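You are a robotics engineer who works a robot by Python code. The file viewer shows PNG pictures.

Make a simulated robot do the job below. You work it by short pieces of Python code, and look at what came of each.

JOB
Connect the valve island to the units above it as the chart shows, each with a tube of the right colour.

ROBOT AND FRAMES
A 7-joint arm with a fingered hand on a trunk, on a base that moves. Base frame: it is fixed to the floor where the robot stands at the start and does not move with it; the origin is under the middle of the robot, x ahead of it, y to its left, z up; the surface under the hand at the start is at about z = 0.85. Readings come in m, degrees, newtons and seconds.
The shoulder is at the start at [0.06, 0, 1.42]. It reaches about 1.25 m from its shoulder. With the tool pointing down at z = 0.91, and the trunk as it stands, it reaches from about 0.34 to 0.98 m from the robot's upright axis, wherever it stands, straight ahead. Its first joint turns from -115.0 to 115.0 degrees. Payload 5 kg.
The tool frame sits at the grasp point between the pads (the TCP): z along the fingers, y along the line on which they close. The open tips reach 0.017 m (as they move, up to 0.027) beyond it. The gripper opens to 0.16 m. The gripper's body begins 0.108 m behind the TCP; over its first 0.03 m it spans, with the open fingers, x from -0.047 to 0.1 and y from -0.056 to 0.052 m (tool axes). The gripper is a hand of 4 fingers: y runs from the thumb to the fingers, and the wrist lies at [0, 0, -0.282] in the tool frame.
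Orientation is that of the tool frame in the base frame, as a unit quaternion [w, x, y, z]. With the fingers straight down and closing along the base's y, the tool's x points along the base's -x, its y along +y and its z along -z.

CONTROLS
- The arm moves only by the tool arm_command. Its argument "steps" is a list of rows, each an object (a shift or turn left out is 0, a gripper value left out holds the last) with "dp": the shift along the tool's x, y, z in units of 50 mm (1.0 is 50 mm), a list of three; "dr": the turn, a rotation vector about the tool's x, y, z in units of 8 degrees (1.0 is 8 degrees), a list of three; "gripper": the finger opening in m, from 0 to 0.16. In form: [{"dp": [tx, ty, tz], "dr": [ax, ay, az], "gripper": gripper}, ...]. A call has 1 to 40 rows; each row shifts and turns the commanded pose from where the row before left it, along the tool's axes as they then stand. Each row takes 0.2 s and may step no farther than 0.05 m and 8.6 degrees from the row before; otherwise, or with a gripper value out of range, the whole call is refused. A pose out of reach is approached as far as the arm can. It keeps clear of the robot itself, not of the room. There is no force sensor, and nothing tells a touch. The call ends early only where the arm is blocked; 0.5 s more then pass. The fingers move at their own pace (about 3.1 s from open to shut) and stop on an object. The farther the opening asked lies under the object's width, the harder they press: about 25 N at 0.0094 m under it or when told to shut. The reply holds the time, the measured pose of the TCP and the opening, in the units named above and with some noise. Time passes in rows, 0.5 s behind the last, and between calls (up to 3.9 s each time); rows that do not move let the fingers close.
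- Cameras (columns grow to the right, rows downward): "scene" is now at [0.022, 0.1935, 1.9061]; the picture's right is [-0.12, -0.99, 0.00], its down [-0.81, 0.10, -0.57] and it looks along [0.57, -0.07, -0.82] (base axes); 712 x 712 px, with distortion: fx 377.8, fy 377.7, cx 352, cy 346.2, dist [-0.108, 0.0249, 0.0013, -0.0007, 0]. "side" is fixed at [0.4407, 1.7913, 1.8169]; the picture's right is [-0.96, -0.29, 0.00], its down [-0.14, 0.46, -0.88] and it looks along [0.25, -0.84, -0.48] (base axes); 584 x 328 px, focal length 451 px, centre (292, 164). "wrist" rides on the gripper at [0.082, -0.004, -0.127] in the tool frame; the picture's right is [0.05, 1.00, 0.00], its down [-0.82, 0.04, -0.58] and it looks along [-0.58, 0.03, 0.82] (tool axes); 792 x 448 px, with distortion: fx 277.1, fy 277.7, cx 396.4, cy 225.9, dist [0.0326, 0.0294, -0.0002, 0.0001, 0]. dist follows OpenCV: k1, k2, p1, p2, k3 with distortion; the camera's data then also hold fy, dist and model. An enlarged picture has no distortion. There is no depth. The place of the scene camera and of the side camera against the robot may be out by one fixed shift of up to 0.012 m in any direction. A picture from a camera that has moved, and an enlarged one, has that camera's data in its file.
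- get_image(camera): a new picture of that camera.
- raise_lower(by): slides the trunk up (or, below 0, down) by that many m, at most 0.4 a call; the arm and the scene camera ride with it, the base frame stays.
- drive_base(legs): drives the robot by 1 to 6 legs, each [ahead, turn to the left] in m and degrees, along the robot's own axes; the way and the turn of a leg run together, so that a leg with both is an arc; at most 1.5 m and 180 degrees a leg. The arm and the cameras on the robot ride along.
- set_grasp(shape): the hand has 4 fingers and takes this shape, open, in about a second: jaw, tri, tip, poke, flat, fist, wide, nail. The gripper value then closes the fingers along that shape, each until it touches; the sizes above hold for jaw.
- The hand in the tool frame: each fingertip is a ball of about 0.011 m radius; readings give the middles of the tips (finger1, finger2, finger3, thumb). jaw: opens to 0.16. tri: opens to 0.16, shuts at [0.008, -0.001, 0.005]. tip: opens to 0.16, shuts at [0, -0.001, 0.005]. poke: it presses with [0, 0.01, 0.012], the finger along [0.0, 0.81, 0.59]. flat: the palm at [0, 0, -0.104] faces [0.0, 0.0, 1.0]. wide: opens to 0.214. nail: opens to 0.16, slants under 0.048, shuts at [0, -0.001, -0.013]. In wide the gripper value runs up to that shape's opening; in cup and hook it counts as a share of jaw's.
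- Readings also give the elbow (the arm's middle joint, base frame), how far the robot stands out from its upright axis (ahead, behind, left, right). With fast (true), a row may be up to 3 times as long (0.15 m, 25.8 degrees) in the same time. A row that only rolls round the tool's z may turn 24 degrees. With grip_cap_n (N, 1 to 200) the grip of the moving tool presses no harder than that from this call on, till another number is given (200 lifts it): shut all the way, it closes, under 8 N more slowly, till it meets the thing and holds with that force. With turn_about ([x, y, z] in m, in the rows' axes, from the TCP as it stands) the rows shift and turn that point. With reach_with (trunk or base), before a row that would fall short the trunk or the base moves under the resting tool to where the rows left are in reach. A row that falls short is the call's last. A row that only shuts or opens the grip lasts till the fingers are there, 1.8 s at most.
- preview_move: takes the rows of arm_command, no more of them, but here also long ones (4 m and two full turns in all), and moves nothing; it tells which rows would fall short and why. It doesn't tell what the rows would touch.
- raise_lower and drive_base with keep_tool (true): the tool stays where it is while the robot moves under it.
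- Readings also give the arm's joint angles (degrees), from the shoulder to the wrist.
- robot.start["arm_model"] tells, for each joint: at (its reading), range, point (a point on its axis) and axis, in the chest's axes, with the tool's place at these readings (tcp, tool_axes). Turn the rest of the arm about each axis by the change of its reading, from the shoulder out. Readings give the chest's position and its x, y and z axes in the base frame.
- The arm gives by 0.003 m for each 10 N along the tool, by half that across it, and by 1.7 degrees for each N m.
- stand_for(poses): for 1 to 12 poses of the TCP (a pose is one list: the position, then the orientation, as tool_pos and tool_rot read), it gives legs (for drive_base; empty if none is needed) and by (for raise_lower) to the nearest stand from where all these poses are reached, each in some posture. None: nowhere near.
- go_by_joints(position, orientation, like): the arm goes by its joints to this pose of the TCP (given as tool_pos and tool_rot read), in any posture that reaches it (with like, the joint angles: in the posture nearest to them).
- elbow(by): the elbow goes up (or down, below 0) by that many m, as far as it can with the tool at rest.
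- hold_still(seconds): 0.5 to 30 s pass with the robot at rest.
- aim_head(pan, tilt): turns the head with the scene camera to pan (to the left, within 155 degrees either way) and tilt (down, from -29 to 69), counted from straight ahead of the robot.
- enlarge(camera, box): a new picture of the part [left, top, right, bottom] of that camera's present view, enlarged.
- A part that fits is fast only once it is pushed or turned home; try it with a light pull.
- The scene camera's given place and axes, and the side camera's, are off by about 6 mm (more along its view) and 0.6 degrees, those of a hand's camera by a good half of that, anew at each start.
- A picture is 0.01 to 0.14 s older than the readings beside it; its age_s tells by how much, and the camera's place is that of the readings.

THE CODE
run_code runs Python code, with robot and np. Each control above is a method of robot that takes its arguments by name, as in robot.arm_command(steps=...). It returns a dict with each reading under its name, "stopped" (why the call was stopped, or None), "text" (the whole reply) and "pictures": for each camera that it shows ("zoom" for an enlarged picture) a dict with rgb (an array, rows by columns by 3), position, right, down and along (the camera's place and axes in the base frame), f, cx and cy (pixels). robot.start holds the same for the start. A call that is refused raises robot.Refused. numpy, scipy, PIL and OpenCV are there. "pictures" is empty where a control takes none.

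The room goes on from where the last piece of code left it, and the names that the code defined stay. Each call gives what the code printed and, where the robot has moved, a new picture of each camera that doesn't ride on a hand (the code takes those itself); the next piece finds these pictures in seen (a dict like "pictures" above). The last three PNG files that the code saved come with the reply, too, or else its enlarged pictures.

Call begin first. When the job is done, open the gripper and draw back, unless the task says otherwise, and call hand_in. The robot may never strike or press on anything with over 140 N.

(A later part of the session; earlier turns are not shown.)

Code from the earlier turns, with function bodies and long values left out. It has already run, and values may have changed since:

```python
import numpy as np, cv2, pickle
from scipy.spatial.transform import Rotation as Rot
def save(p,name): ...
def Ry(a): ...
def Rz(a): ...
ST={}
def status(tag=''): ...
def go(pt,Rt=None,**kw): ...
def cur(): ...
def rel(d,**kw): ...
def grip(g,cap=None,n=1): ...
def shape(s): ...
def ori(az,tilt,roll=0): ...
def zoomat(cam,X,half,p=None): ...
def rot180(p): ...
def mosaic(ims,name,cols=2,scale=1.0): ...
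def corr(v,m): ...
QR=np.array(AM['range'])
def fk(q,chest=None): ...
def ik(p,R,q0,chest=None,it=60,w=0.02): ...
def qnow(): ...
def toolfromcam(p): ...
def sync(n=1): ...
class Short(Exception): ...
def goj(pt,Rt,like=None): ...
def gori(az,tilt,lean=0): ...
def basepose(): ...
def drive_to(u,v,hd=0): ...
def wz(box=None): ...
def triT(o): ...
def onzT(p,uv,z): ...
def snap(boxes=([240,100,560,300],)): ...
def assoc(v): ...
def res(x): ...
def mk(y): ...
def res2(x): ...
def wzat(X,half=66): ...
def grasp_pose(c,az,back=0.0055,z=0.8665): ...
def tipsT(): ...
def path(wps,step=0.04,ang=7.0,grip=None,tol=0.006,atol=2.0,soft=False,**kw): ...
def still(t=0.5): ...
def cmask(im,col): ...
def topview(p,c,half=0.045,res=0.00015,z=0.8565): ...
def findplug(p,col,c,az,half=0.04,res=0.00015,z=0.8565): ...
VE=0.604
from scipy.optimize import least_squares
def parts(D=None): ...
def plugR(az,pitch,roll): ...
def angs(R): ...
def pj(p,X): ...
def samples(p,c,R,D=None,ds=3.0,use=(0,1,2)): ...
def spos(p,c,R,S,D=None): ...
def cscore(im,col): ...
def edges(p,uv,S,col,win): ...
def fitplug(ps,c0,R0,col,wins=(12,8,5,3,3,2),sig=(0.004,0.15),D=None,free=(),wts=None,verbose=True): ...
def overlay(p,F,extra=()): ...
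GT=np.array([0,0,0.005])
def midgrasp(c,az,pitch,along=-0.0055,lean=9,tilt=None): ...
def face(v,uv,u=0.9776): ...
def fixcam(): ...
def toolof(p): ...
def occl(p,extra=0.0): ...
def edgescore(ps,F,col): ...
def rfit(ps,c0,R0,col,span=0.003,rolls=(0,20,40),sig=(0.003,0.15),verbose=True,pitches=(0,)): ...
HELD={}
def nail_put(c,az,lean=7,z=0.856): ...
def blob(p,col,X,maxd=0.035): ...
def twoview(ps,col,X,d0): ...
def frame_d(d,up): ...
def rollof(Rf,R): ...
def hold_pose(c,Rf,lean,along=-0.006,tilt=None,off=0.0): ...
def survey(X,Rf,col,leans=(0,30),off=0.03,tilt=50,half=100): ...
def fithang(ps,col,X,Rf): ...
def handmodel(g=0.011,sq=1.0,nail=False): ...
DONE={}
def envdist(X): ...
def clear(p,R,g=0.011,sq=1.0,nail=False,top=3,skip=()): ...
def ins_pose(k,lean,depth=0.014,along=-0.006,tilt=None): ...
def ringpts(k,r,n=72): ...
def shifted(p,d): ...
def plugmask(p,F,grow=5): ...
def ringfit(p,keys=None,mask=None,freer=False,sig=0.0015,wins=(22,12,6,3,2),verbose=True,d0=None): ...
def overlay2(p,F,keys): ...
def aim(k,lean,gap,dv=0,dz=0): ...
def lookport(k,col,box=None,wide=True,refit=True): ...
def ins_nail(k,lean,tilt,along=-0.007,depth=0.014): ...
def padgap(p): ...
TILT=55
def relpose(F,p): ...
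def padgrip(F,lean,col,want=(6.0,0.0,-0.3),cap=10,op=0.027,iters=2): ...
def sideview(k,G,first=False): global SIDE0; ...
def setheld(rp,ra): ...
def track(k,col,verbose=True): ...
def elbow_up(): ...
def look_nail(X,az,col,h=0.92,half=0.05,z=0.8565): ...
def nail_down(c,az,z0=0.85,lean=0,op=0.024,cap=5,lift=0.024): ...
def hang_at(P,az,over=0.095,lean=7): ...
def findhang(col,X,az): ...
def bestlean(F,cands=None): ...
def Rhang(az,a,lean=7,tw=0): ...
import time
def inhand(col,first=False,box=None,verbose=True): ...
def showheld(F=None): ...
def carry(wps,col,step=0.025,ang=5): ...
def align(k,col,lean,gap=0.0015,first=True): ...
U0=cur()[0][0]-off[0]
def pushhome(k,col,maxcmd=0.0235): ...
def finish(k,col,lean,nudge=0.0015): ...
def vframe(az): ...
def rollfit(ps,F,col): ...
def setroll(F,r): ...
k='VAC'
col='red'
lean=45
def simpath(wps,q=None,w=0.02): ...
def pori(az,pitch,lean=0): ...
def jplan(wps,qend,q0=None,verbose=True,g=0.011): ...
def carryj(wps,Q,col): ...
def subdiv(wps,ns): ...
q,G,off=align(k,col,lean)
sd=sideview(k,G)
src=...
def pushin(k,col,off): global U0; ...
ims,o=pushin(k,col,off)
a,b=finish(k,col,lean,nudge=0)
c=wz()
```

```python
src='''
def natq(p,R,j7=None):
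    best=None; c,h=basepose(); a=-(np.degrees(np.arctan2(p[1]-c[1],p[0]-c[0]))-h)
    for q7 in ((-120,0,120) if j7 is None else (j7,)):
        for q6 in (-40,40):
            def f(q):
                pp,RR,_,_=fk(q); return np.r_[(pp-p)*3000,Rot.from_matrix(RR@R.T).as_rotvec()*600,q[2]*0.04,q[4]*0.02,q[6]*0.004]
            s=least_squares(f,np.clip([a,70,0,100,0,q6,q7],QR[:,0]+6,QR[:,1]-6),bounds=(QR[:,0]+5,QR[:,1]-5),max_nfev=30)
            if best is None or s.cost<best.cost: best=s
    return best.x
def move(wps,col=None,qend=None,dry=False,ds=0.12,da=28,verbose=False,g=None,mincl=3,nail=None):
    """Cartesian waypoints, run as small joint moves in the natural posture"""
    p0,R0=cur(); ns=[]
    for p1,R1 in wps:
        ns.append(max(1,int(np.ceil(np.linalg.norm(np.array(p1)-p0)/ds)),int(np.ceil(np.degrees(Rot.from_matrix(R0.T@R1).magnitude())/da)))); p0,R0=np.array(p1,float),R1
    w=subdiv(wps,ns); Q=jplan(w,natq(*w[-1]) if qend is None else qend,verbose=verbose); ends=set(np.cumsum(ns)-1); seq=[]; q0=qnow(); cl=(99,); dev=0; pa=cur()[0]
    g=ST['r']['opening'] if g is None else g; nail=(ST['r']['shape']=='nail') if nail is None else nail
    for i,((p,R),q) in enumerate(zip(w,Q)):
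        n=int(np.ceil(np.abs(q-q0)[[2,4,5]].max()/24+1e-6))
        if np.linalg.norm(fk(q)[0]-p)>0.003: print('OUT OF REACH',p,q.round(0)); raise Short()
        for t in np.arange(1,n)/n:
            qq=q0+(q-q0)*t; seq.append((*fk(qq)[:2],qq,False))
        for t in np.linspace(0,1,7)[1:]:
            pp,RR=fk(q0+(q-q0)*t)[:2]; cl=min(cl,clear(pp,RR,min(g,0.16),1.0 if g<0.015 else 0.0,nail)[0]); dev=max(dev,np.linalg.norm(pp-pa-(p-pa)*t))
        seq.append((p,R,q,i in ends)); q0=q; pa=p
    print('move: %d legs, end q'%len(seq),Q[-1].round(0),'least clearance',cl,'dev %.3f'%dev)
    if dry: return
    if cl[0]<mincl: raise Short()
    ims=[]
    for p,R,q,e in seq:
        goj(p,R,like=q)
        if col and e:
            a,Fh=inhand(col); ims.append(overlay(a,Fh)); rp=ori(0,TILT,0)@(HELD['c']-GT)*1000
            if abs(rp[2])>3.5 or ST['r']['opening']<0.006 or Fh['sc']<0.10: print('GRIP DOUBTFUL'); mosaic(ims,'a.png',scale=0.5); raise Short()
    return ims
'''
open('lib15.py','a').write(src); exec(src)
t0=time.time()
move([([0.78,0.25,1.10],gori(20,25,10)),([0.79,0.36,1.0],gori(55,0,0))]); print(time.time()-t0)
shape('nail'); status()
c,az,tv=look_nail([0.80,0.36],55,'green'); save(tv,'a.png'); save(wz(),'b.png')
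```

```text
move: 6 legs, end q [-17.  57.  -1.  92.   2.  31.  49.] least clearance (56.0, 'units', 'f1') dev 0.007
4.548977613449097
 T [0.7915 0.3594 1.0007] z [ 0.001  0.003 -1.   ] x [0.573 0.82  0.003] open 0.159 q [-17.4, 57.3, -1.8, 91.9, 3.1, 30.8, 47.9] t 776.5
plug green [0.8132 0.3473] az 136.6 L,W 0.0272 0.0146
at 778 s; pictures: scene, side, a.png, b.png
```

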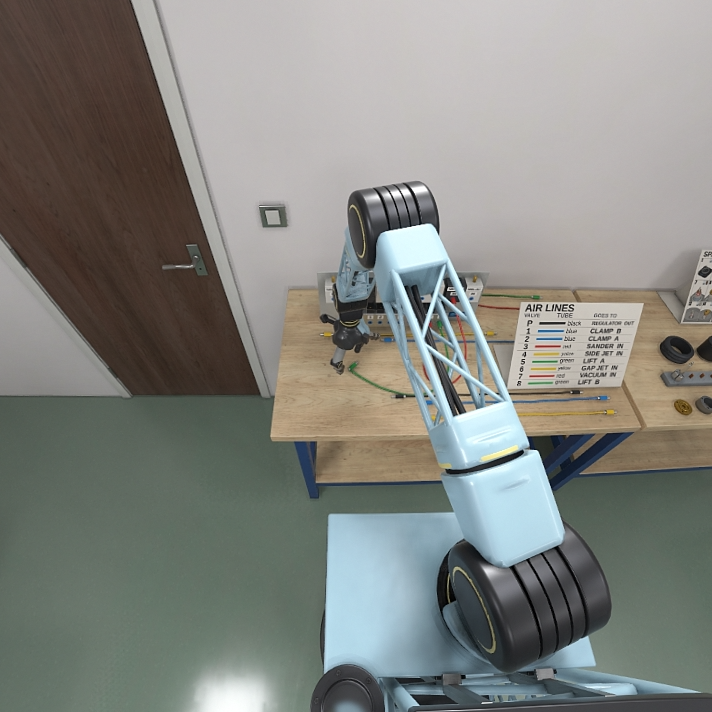

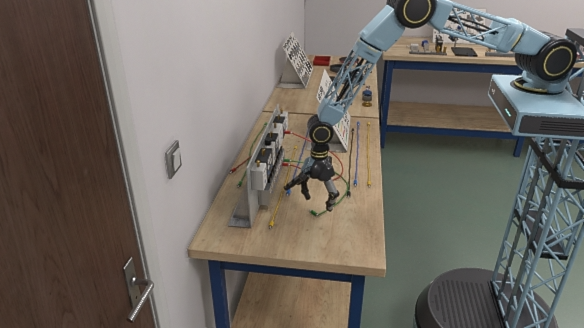

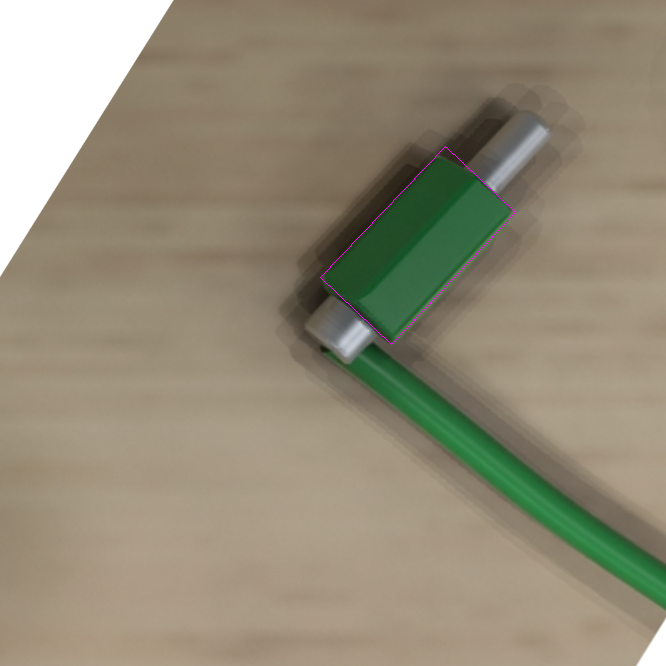

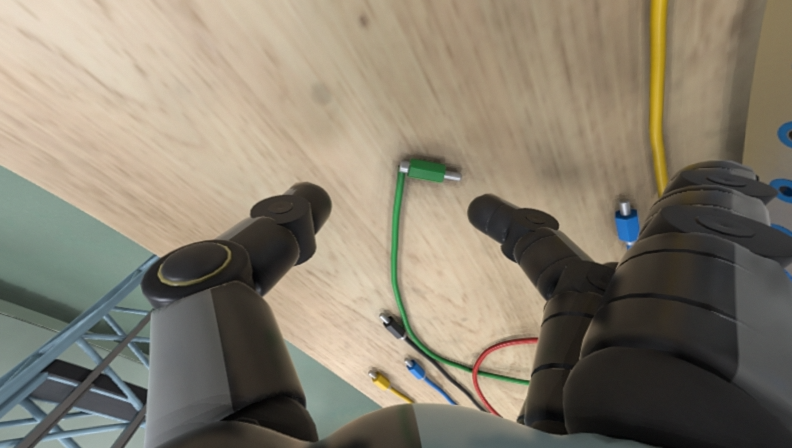

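```python
a=nail_down([0.7715,0.3268],54,op=0.018,lift=0.05); status(); mosaic([a,wz()],'a.png',cols=1)
```

```text
nail hold: opening 0.0 tips apart 20.8
 T [0.773  0.3265 0.8987] z [ 0.  0. -1.] x [0.586 0.81  0.   ] open 0.0 q [-15.1, 65.7, -1.6, 91.3, 3.9, 23.1, 45.7] t 785.9
at 786 s; pictures: scene, side, a.png
```

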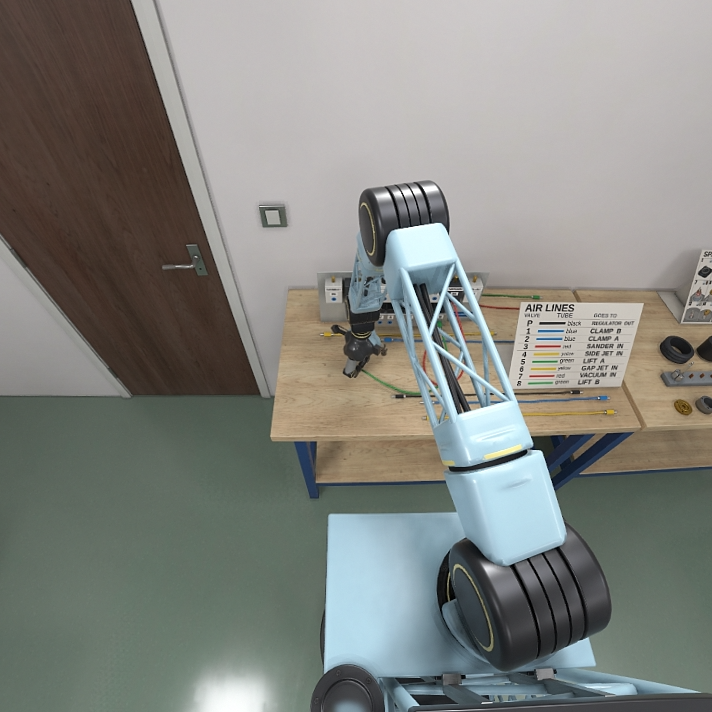

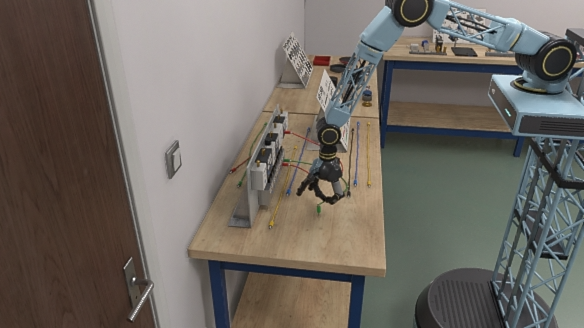

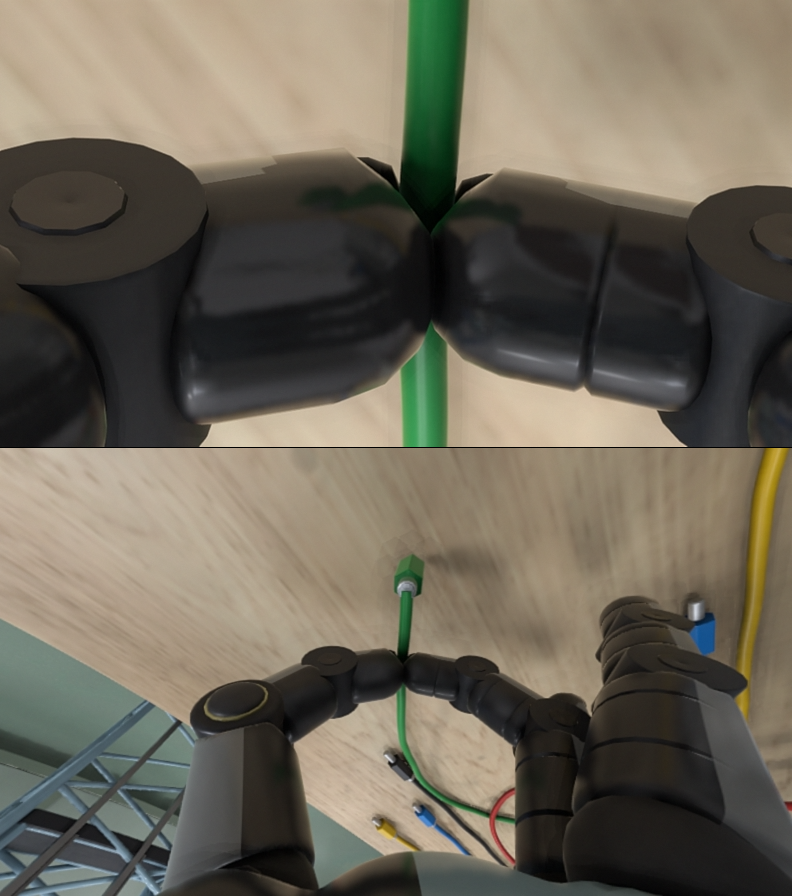

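```python
rel([0,0,0.04],step=0.015)
move([([0.66,0.33,0.95],gori(95,0,5)),([0.54,0.24,0.95],gori(135,0,5)),([0.46,0.10,0.94],gori(160,0,0)),([0.445,0.01,0.89],gori(165,0,0))],ds=0.08); status()
a=wz()
go([0.46,0.01,0.80],None,step=0.012); b=wz(); grip(0.012); grip(0.04); rel([-0.01,0,0.12],step=0.015); still(1.0); status()
mosaic([a,b,wz()],'a.png',cols=2,scale=0.7)
```

```text
move: 9 legs, end q [ 22.  61.  -1. 134.  -5. -15. -94.] least clearance (58.5, 'top', 'f3') dev 0.002
 T [0.4452 0.0107 0.8898] z [ 0.002 -0.    -1.   ] x [-0.965  0.262 -0.002] open 0.0 q [21.6, 60.6, -2.3, 134.1, -8.1, -15.1, -90.4] t 804.9
 T [0.4496 0.0088 0.9202] z [-0.002 -0.002 -1.   ] x [-0.967  0.256  0.002] open 0.038 q [21.0, 56.6, -2.6, 135.5, -9.8, -12.2, -88.9] t 813.5
at 814 s; pictures: scene, side, a.png
```

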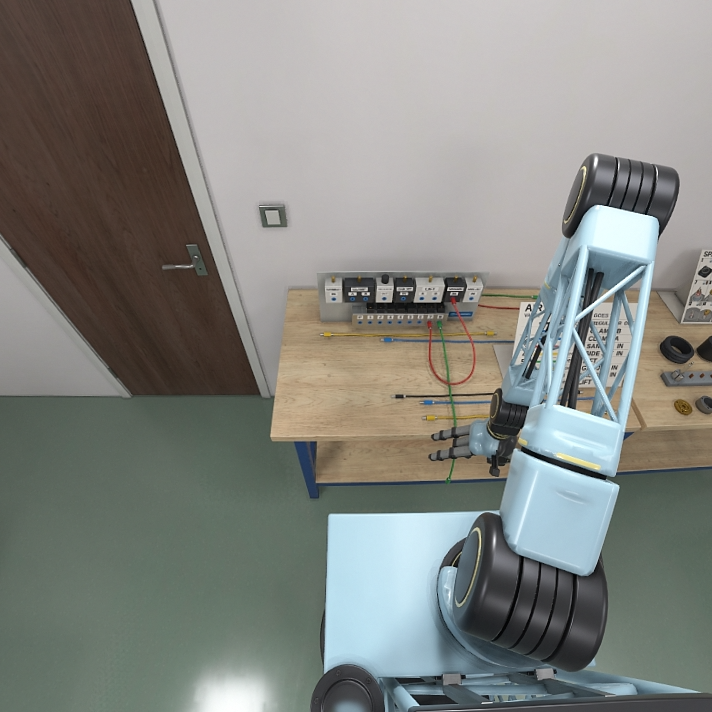

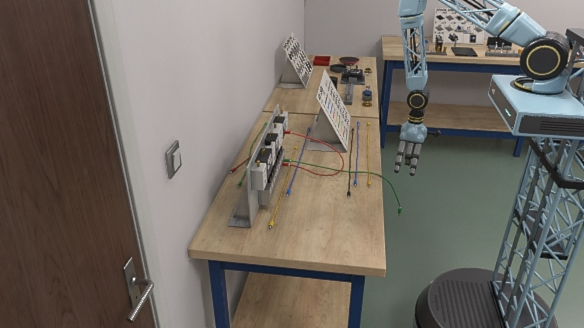

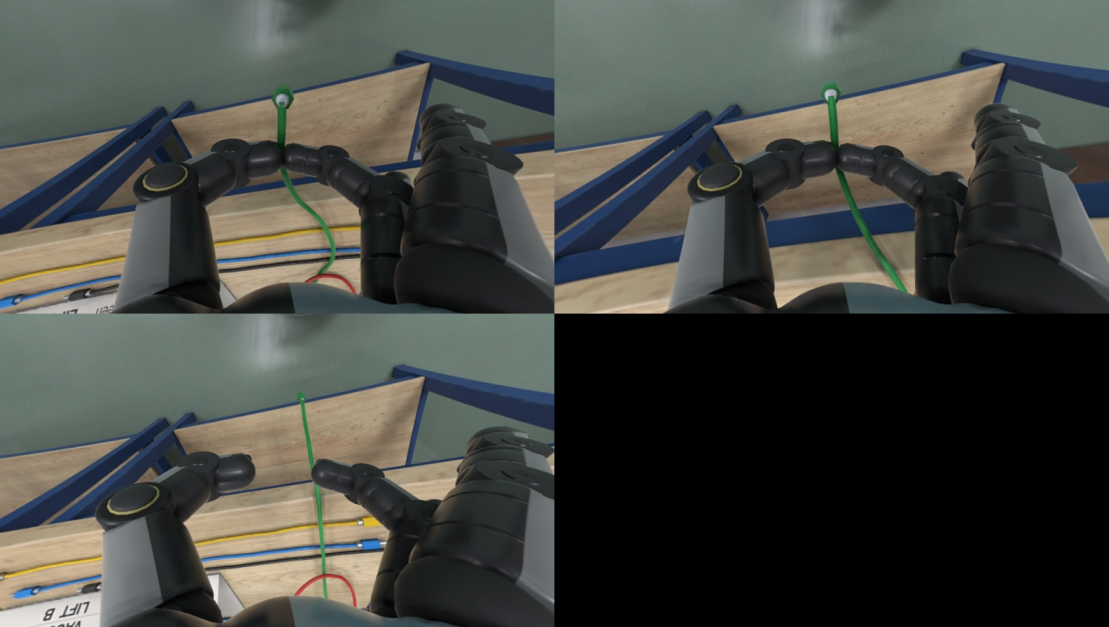

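```python
move([([0.55,0.10,1.0],gori(130,0,0)),([0.69,0.205,0.96],gori(90,0,0))],g=0.07)
c,az,tv=look_nail([0.69,0.205],90,'black'); save(tv,'a.png'); status()
```

```text
move: 4 legs, end q [ -5.  55.  -1. 110.   2.  15.   2.] least clearance (84.2, 'top', 'f3') dev 0.003
plug black [0.6901 0.1992] az 90.0 L,W 0.0298 0.0171
 T [0.6911 0.2036 0.92  ] z [ 0.004 -0.002 -1.   ] x [-0.002  1.    -0.002] open 0.0709 q [-5.1, 59.0, -1.1, 108.5, 4.1, 12.3, -0.4] t 822.3
at 823 s; pictures: scene, side, a.png
```

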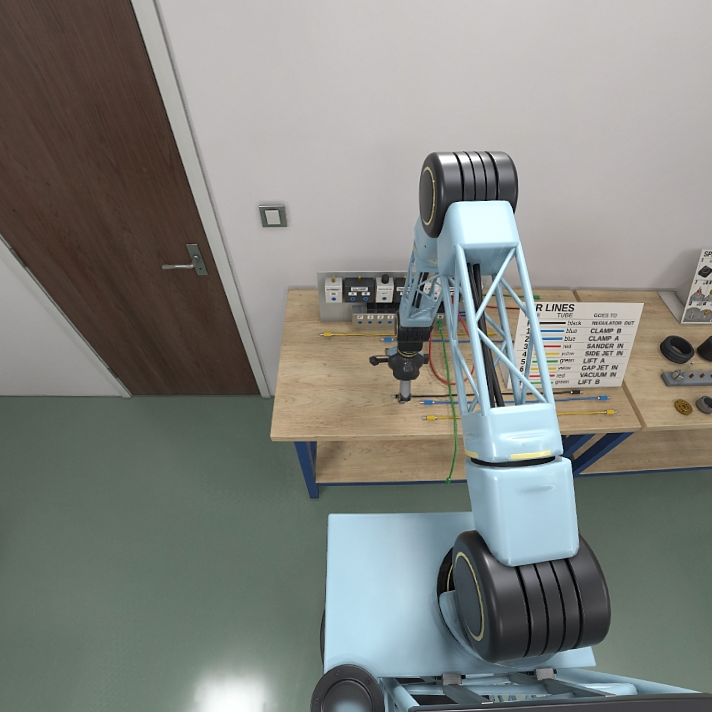

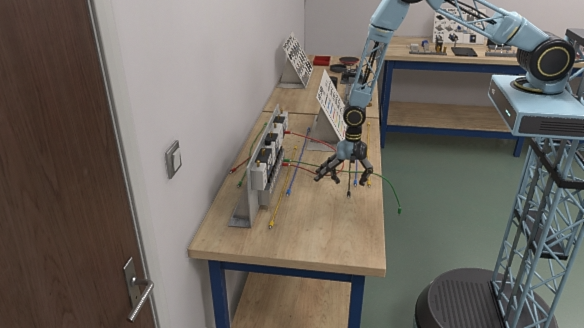

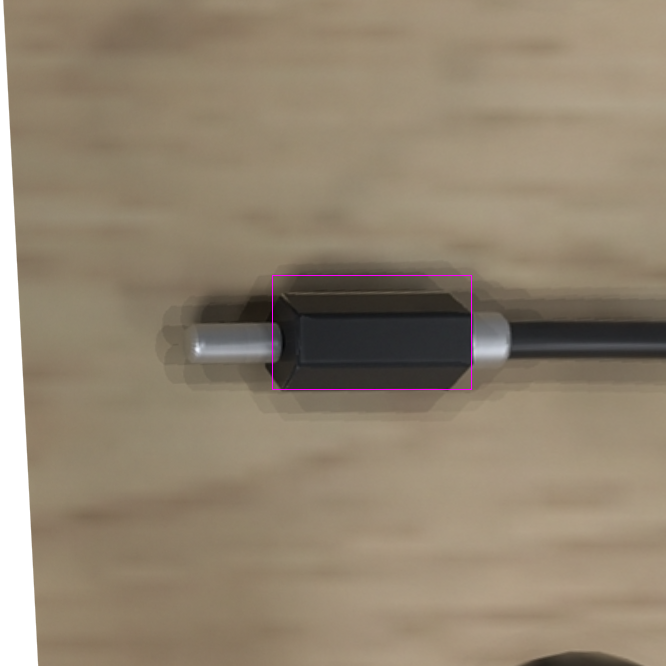

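```python
src='''
def hang_left(u,via=(),over=0.09,z=0.89):
    R=gori(90,0,7); move([(p,R) for p in via]+[([u,0.50,z],R),([u,VE+0.02,z],R)],ds=0.09)
    op=ST['r']['opening']; a=wz(); print('opening',op)
    move([([u,VE+over+0.004,0.862],R),([u,VE+over-0.005,0.82],Rz(90)@Ry(15)@Rz(-90)@R)],ds=0.05)
    grip(0.012); grip(0.036); rel([0,0.01,0.08],step=0.012,soft=True); still(1.0)
    return a,wz()
def held_nail(): return 0.002<ST['r']['opening']<0.012
'''
open('lib15.py','a').write(src); exec(src)
a=nail_down([0.6888,0.1992],90); assert held_nail()
b,c_=hang_left(0.785,via=[[0.72,0.33,0.89]]); status()
mosaic([a,b,c_],'a.png',cols=2,scale=0.7)
```

```text
nail hold: opening 0.005 tips apart 27.3
move: 7 legs, end q [-37.  74.  -2.  71.  -4.  30.  39.] least clearance (10.1, 'top', 'f1') dev 0.001
opening 0.0048
move: 3 legs, end q [-44.  94.  -5.  36. -13.  57.  51.] least clearance (29.0, 'top', 'f3') dev 0.005
 T [0.7851 0.6991 0.8991] z [ 0.122 -0.256 -0.959] x [-0.002  0.966 -0.258] open 0.0338 q [-45.5, 85.1, -5.4, 43.9, -12.2, 56.9, 50.1] t 848.1
at 848 s; pictures: scene, side, a.png
```

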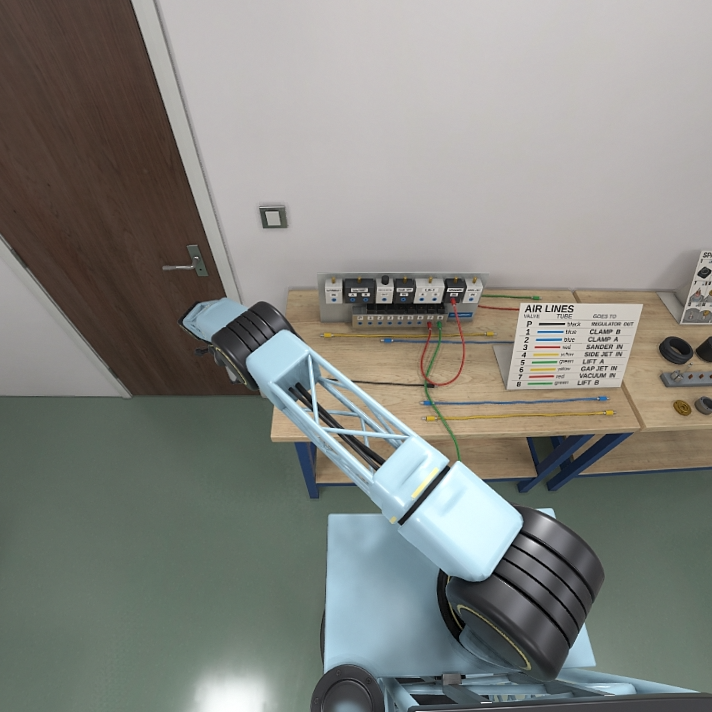

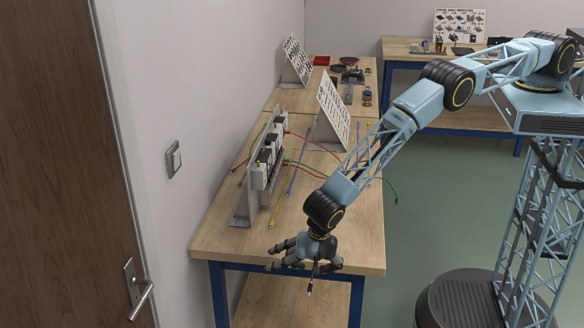

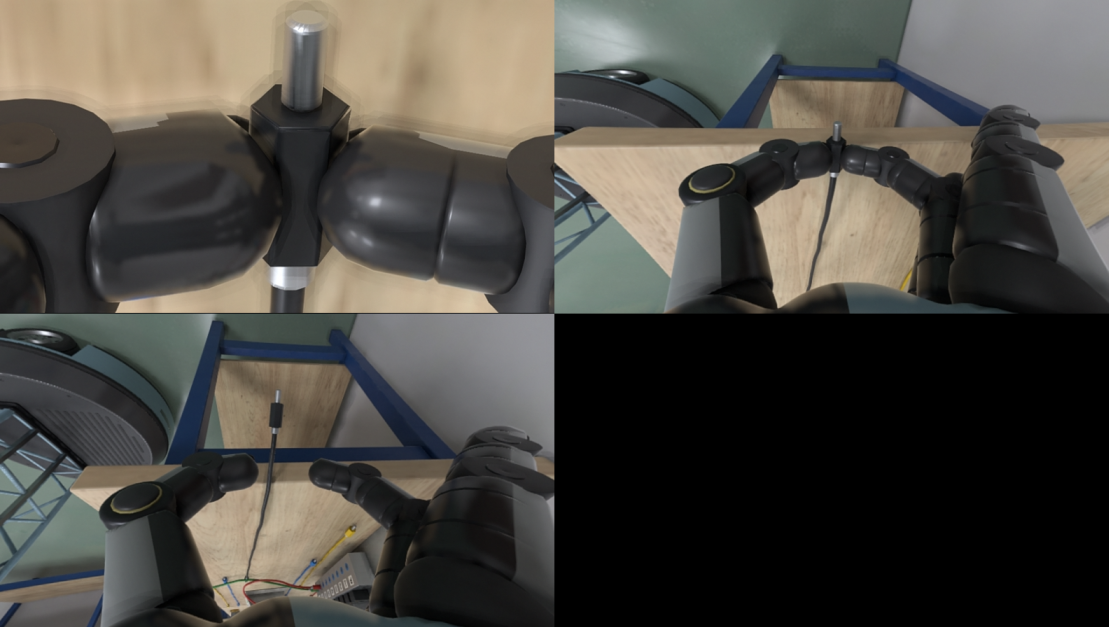

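```python
move([([0.70,0.55,1.02],gori(90,0,0)),([0.68,0.20,1.02],gori(90,0,0))],g=0.036); grip(0.1); still()
save(wz(),'a.png'); w=wz(); save(topview(w,[0.70,0.08],half=0.16,res=0.0005),'b.png'); save(zoomat('side',[0.70,0.1,0.86],50),'c.png')
```

```text
move: 5 legs, end q [ -3.  48.   0. 114.  -1.  18.   3.] least clearance (95.4, 'top', 'thm') dev 0.008
at 858 s; pictures: scene, side, a.png, b.png, c.png
```

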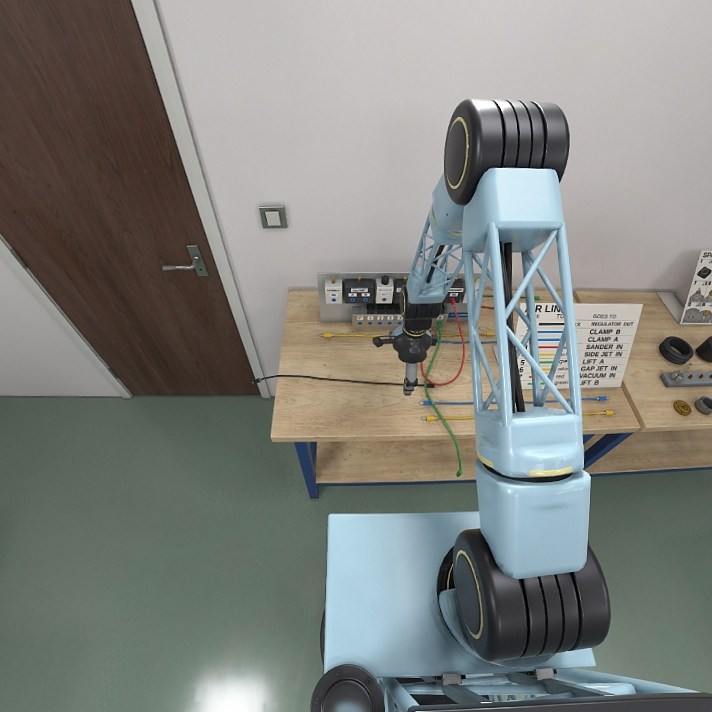

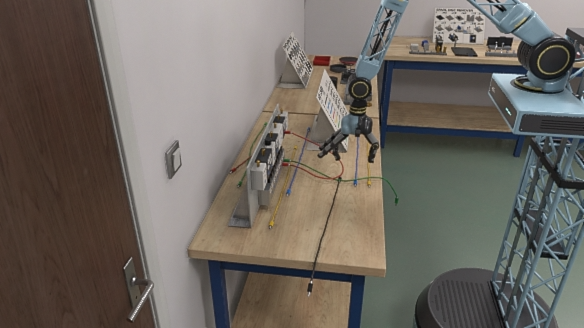

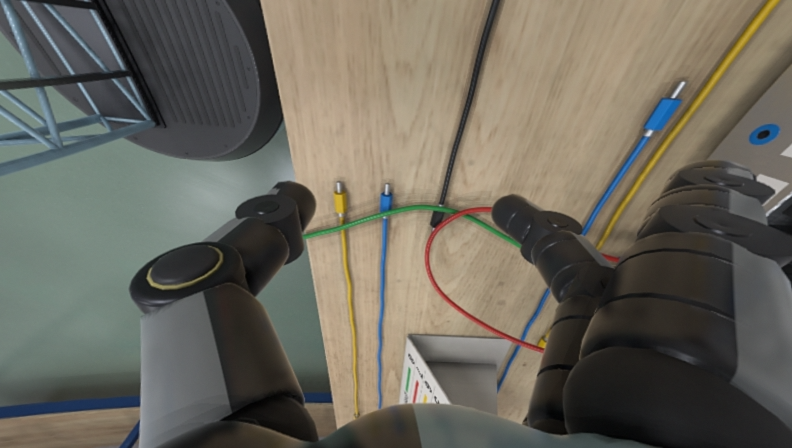

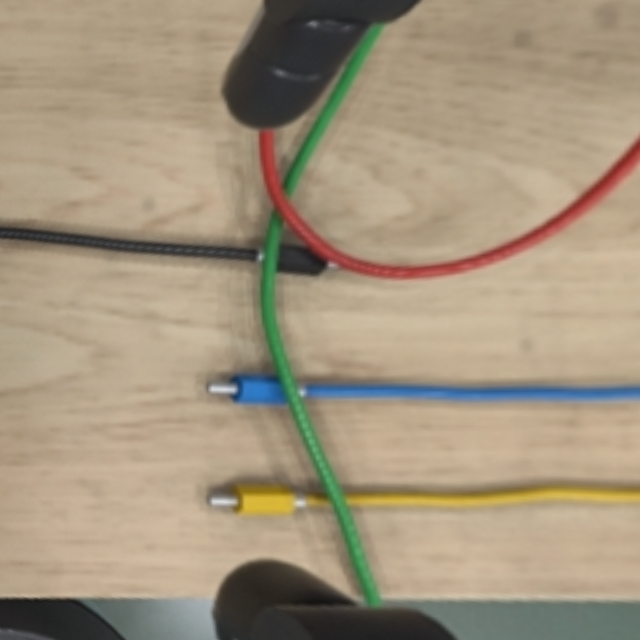

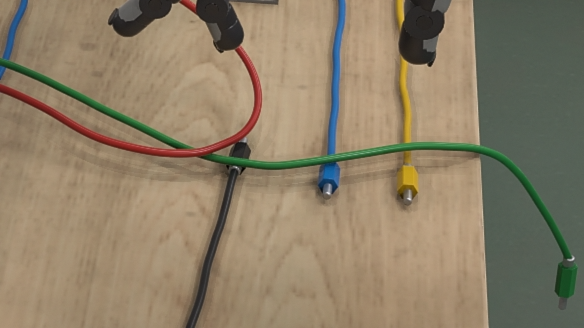

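```python
shape('tip'); 
move([([0.695,0.17,0.95],gori(170,0,0))],g=0.16); grip(0.008,cap=5,n=2); print(ST['r']['fingertips'])
ZR=0.8745
go([0.695,0.165,ZR],gori(178,0,0),step=0.015); a=wz()
go([0.69,0.045,ZR],None,step=0.012); rel([0,0.015,0],step=0.01); rel([0,0,0.07],step=0.02)
go([0.64,0.12,0.94],None); still(); b=wz()
mosaic([a,b],'a.png',cols=1); save(zoomat('side',[0.70,0.1,0.86],50),'c.png'); status()
```

```text
move: 3 legs, end q [  0.  56.   1. 109.  -5.  14. -76.] least clearance (79.0, 'top', 'f2n') dev 0.000
[[0.03, 0.1244, -0.0136], [0.0003, 0.0134, 0.0057], [-0.0306, 0.1213, -0.012], [-0.0003, -0.0168, 0.0046]]
 T [0.6391 0.1201 0.9384] z [-0.002 -0.002 -1.   ] x [-0.999  0.032  0.002] open 0.0085 q [6.7, 55.9, 2.6, 116.2, -15.3, 8.4, -79.0] t 875.8
at 877 s; pictures: scene, side, a.png, c.png
```

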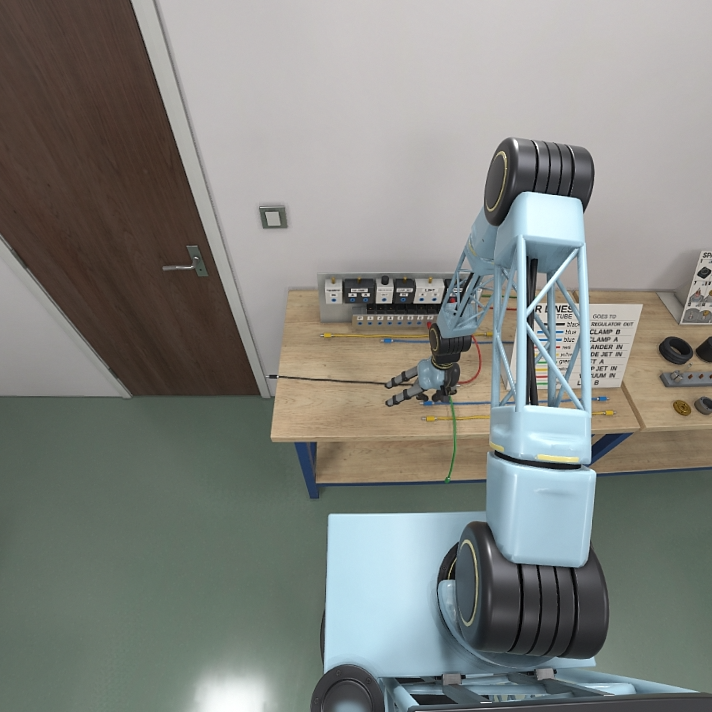

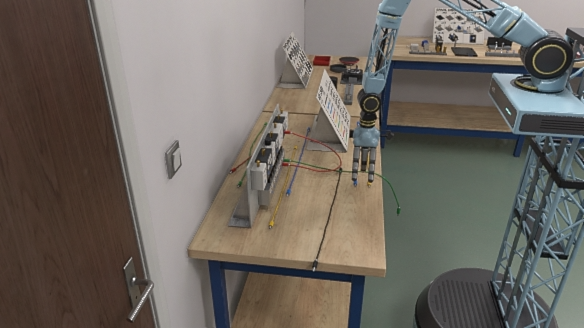

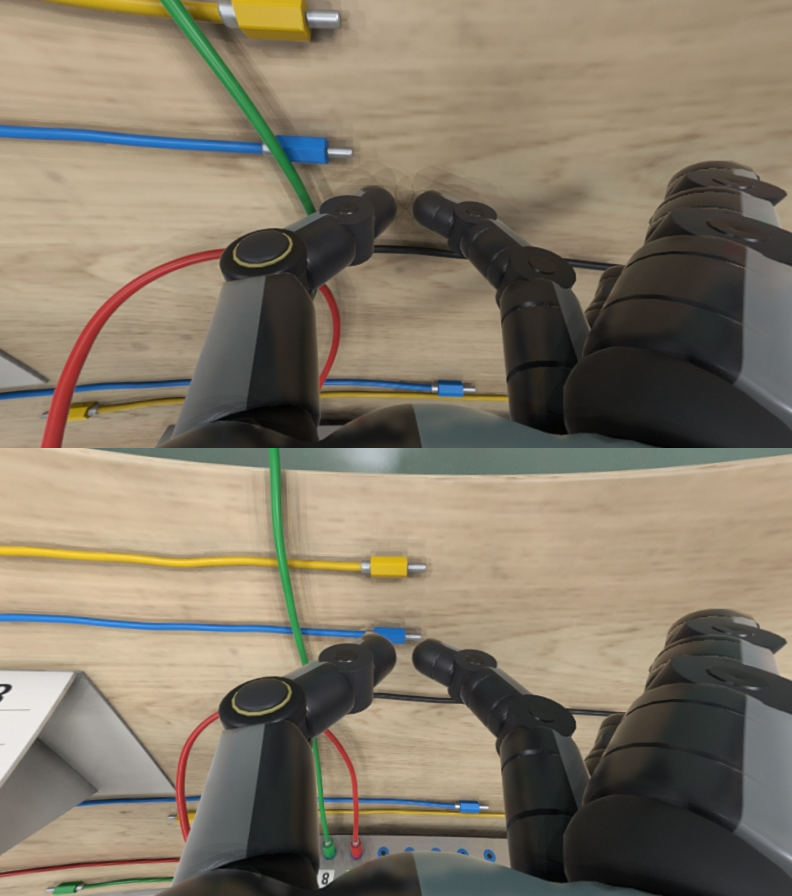

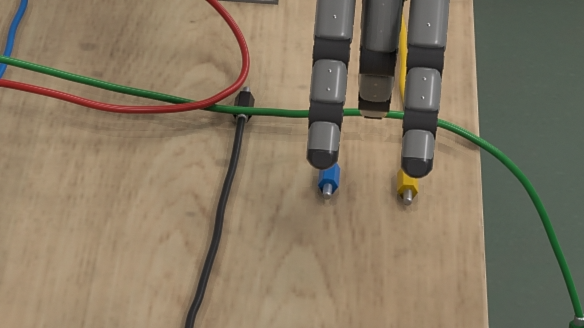

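```python
go([0.639,0.118,0.90],None,step=0.015); go([0.639,0.118,0.8735],None,step=0.008,soft=True); go([0.604,0.118,0.8735],None,step=0.006,soft=True); rel([0.006,0,0],step=0.006,soft=True); rel([0,0,0.09],step=0.02)
move([([0.59,0.115,0.96],gori(90,0,0))]); shape('nail')
c,az,tv=look_nail([0.59,0.113],90,'yellow',half=0.06); save(tv,'a.png'); status()
```

```text
move: 4 legs, end q [  6.  52.  -0. 124.   1.   4.  -8.] least clearance (89.0, 'top', 'f2n') dev 0.002
plug yellow [0.5876 0.1042] az 99.1 L,W 0.029 0.0147
 T [0.5903 0.1137 0.9199] z [-0.003  0.    -1.   ] x [-0.001  1.     0.   ] open 0.0843 q [5.8, 57.2, 0.0, 121.8, 3.4, 1.1, -10.0] t 890.5
at 891 s; pictures: scene, side, a.png
```

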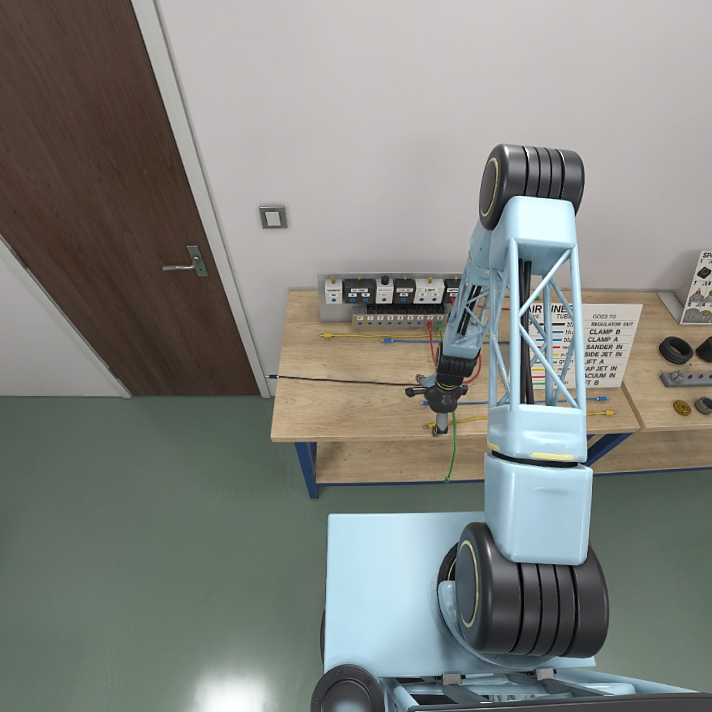

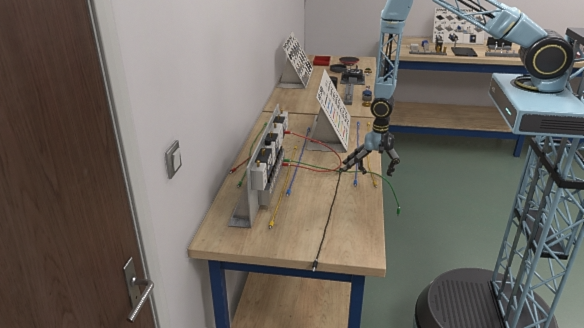

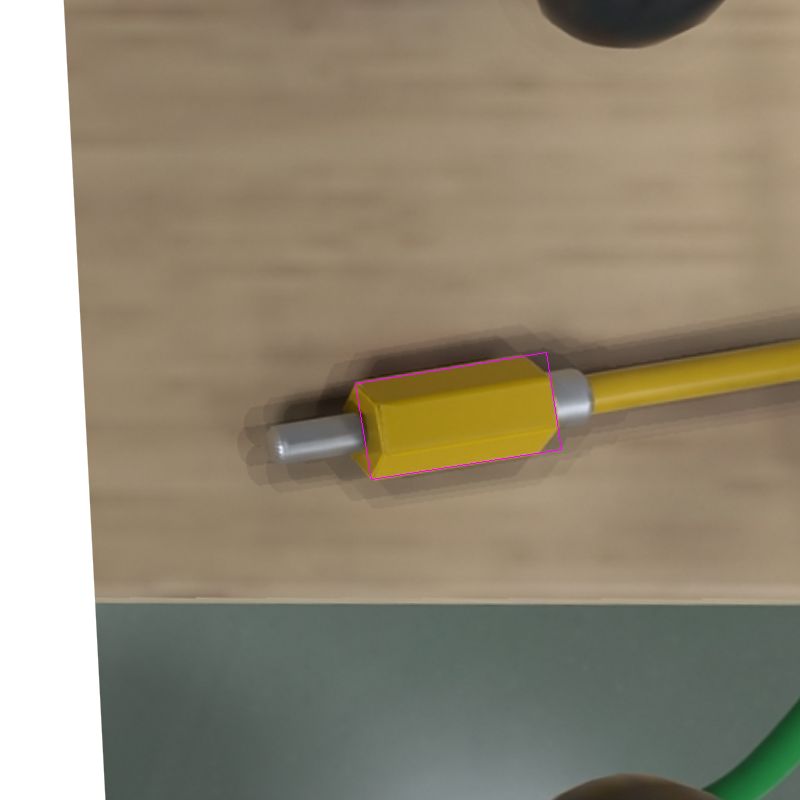

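```python
YEL=(c.copy(),az)
c,az,tv=look_nail([0.666,0.111],90,'blue'); save(tv,'b.png')
assert abs(c[0]-0.666)<0.006 and abs(az-90)<8
a=nail_down(c,az); assert held_nail()
b,c_=hang_left(0.695,via=[[0.67,0.25,0.89]]); status()
mosaic([a,b,c_],'a.png',cols=2,scale=0.7)
```

```text
plug blue [0.6659 0.107 ] az 88.2 L,W 0.0292 0.0145
nail hold: opening 0.0055 tips apart 29.1
move: 7 legs, end q [-42.  69.  -4.  85.  -3.  21.  43.] least clearance (10.2, 'top', 'f3') dev 0.002
opening 0.0057
move: 3 legs, end q [-50.  85.  -6.  58. -13.  45.  58.] least clearance (29.0, 'top', 'f3') dev 0.003
 T [0.6946 0.699  0.8996] z [ 0.119 -0.259 -0.959] x [ 0.001  0.965 -0.261] open 0.0352 q [-51.0, 77.4, -6.1, 63.2, -12.5, 46.9, 56.7] t 916.9
at 917 s; pictures: scene, side, b.png, a.png
```

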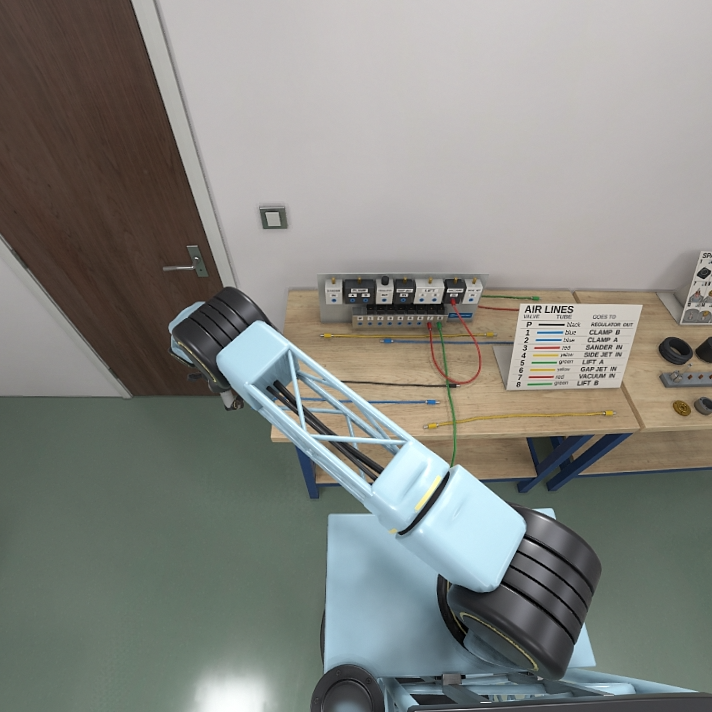

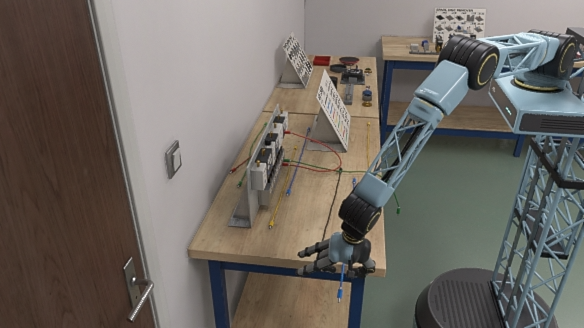

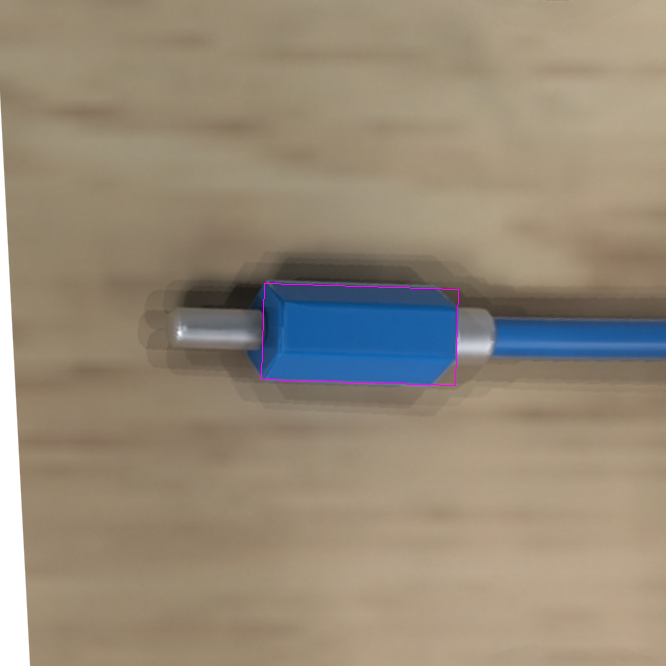

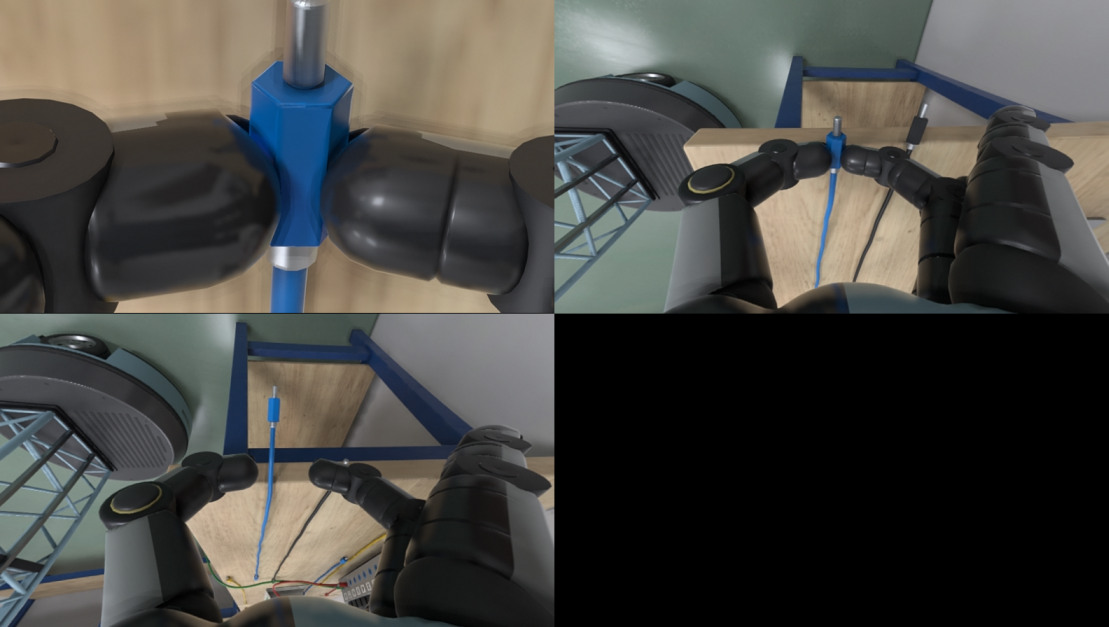

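```python
move([([0.66,0.55,0.98],gori(90,0,0)),([0.59,0.11,0.95],gori(99,0,0))],g=0.04,ds=0.16)
c,az,tv=look_nail(YEL[0],99,'yellow'); save(tv,'b.png')
assert np.linalg.norm(c-YEL[0])<0.01
a=nail_down(c,az); assert held_nail()
b,c_=hang_left(0.605,via=[[0.605,0.25,0.89]]); status()
mosaic([a,b,c_],'a.png',cols=2,scale=0.7)
```

```text
move: 5 legs, end q [  6.  54.   0. 123.  -2.   3. -14.] least clearance (85.1, 'top', 'th') dev 0.006
plug yellow [0.5877 0.1047] az 99.0 L,W 0.0286 0.0146
nail hold: opening 0.0055 tips apart 29.6
move: 7 legs, end q [-48.  65.  -5.  97.  -3.  13.  48.] least clearance (10.6, 'top', 'f3') dev 0.002
opening 0.0046
move: 3 legs, end q [-56.  80.  -7.  72. -13.  37.  64.] least clearance (29.3, 'top', 'f3') dev 0.004
 T [0.6056 0.6995 0.8995] z [ 0.127 -0.257 -0.958] x [ 0.005  0.966 -0.258] open 0.0336 q [-57.4, 71.7, -7.3, 77.1, -12.1, 39.8, 62.9] t 953.2
at 953 s; pictures: scene, side, b.png, a.png
```

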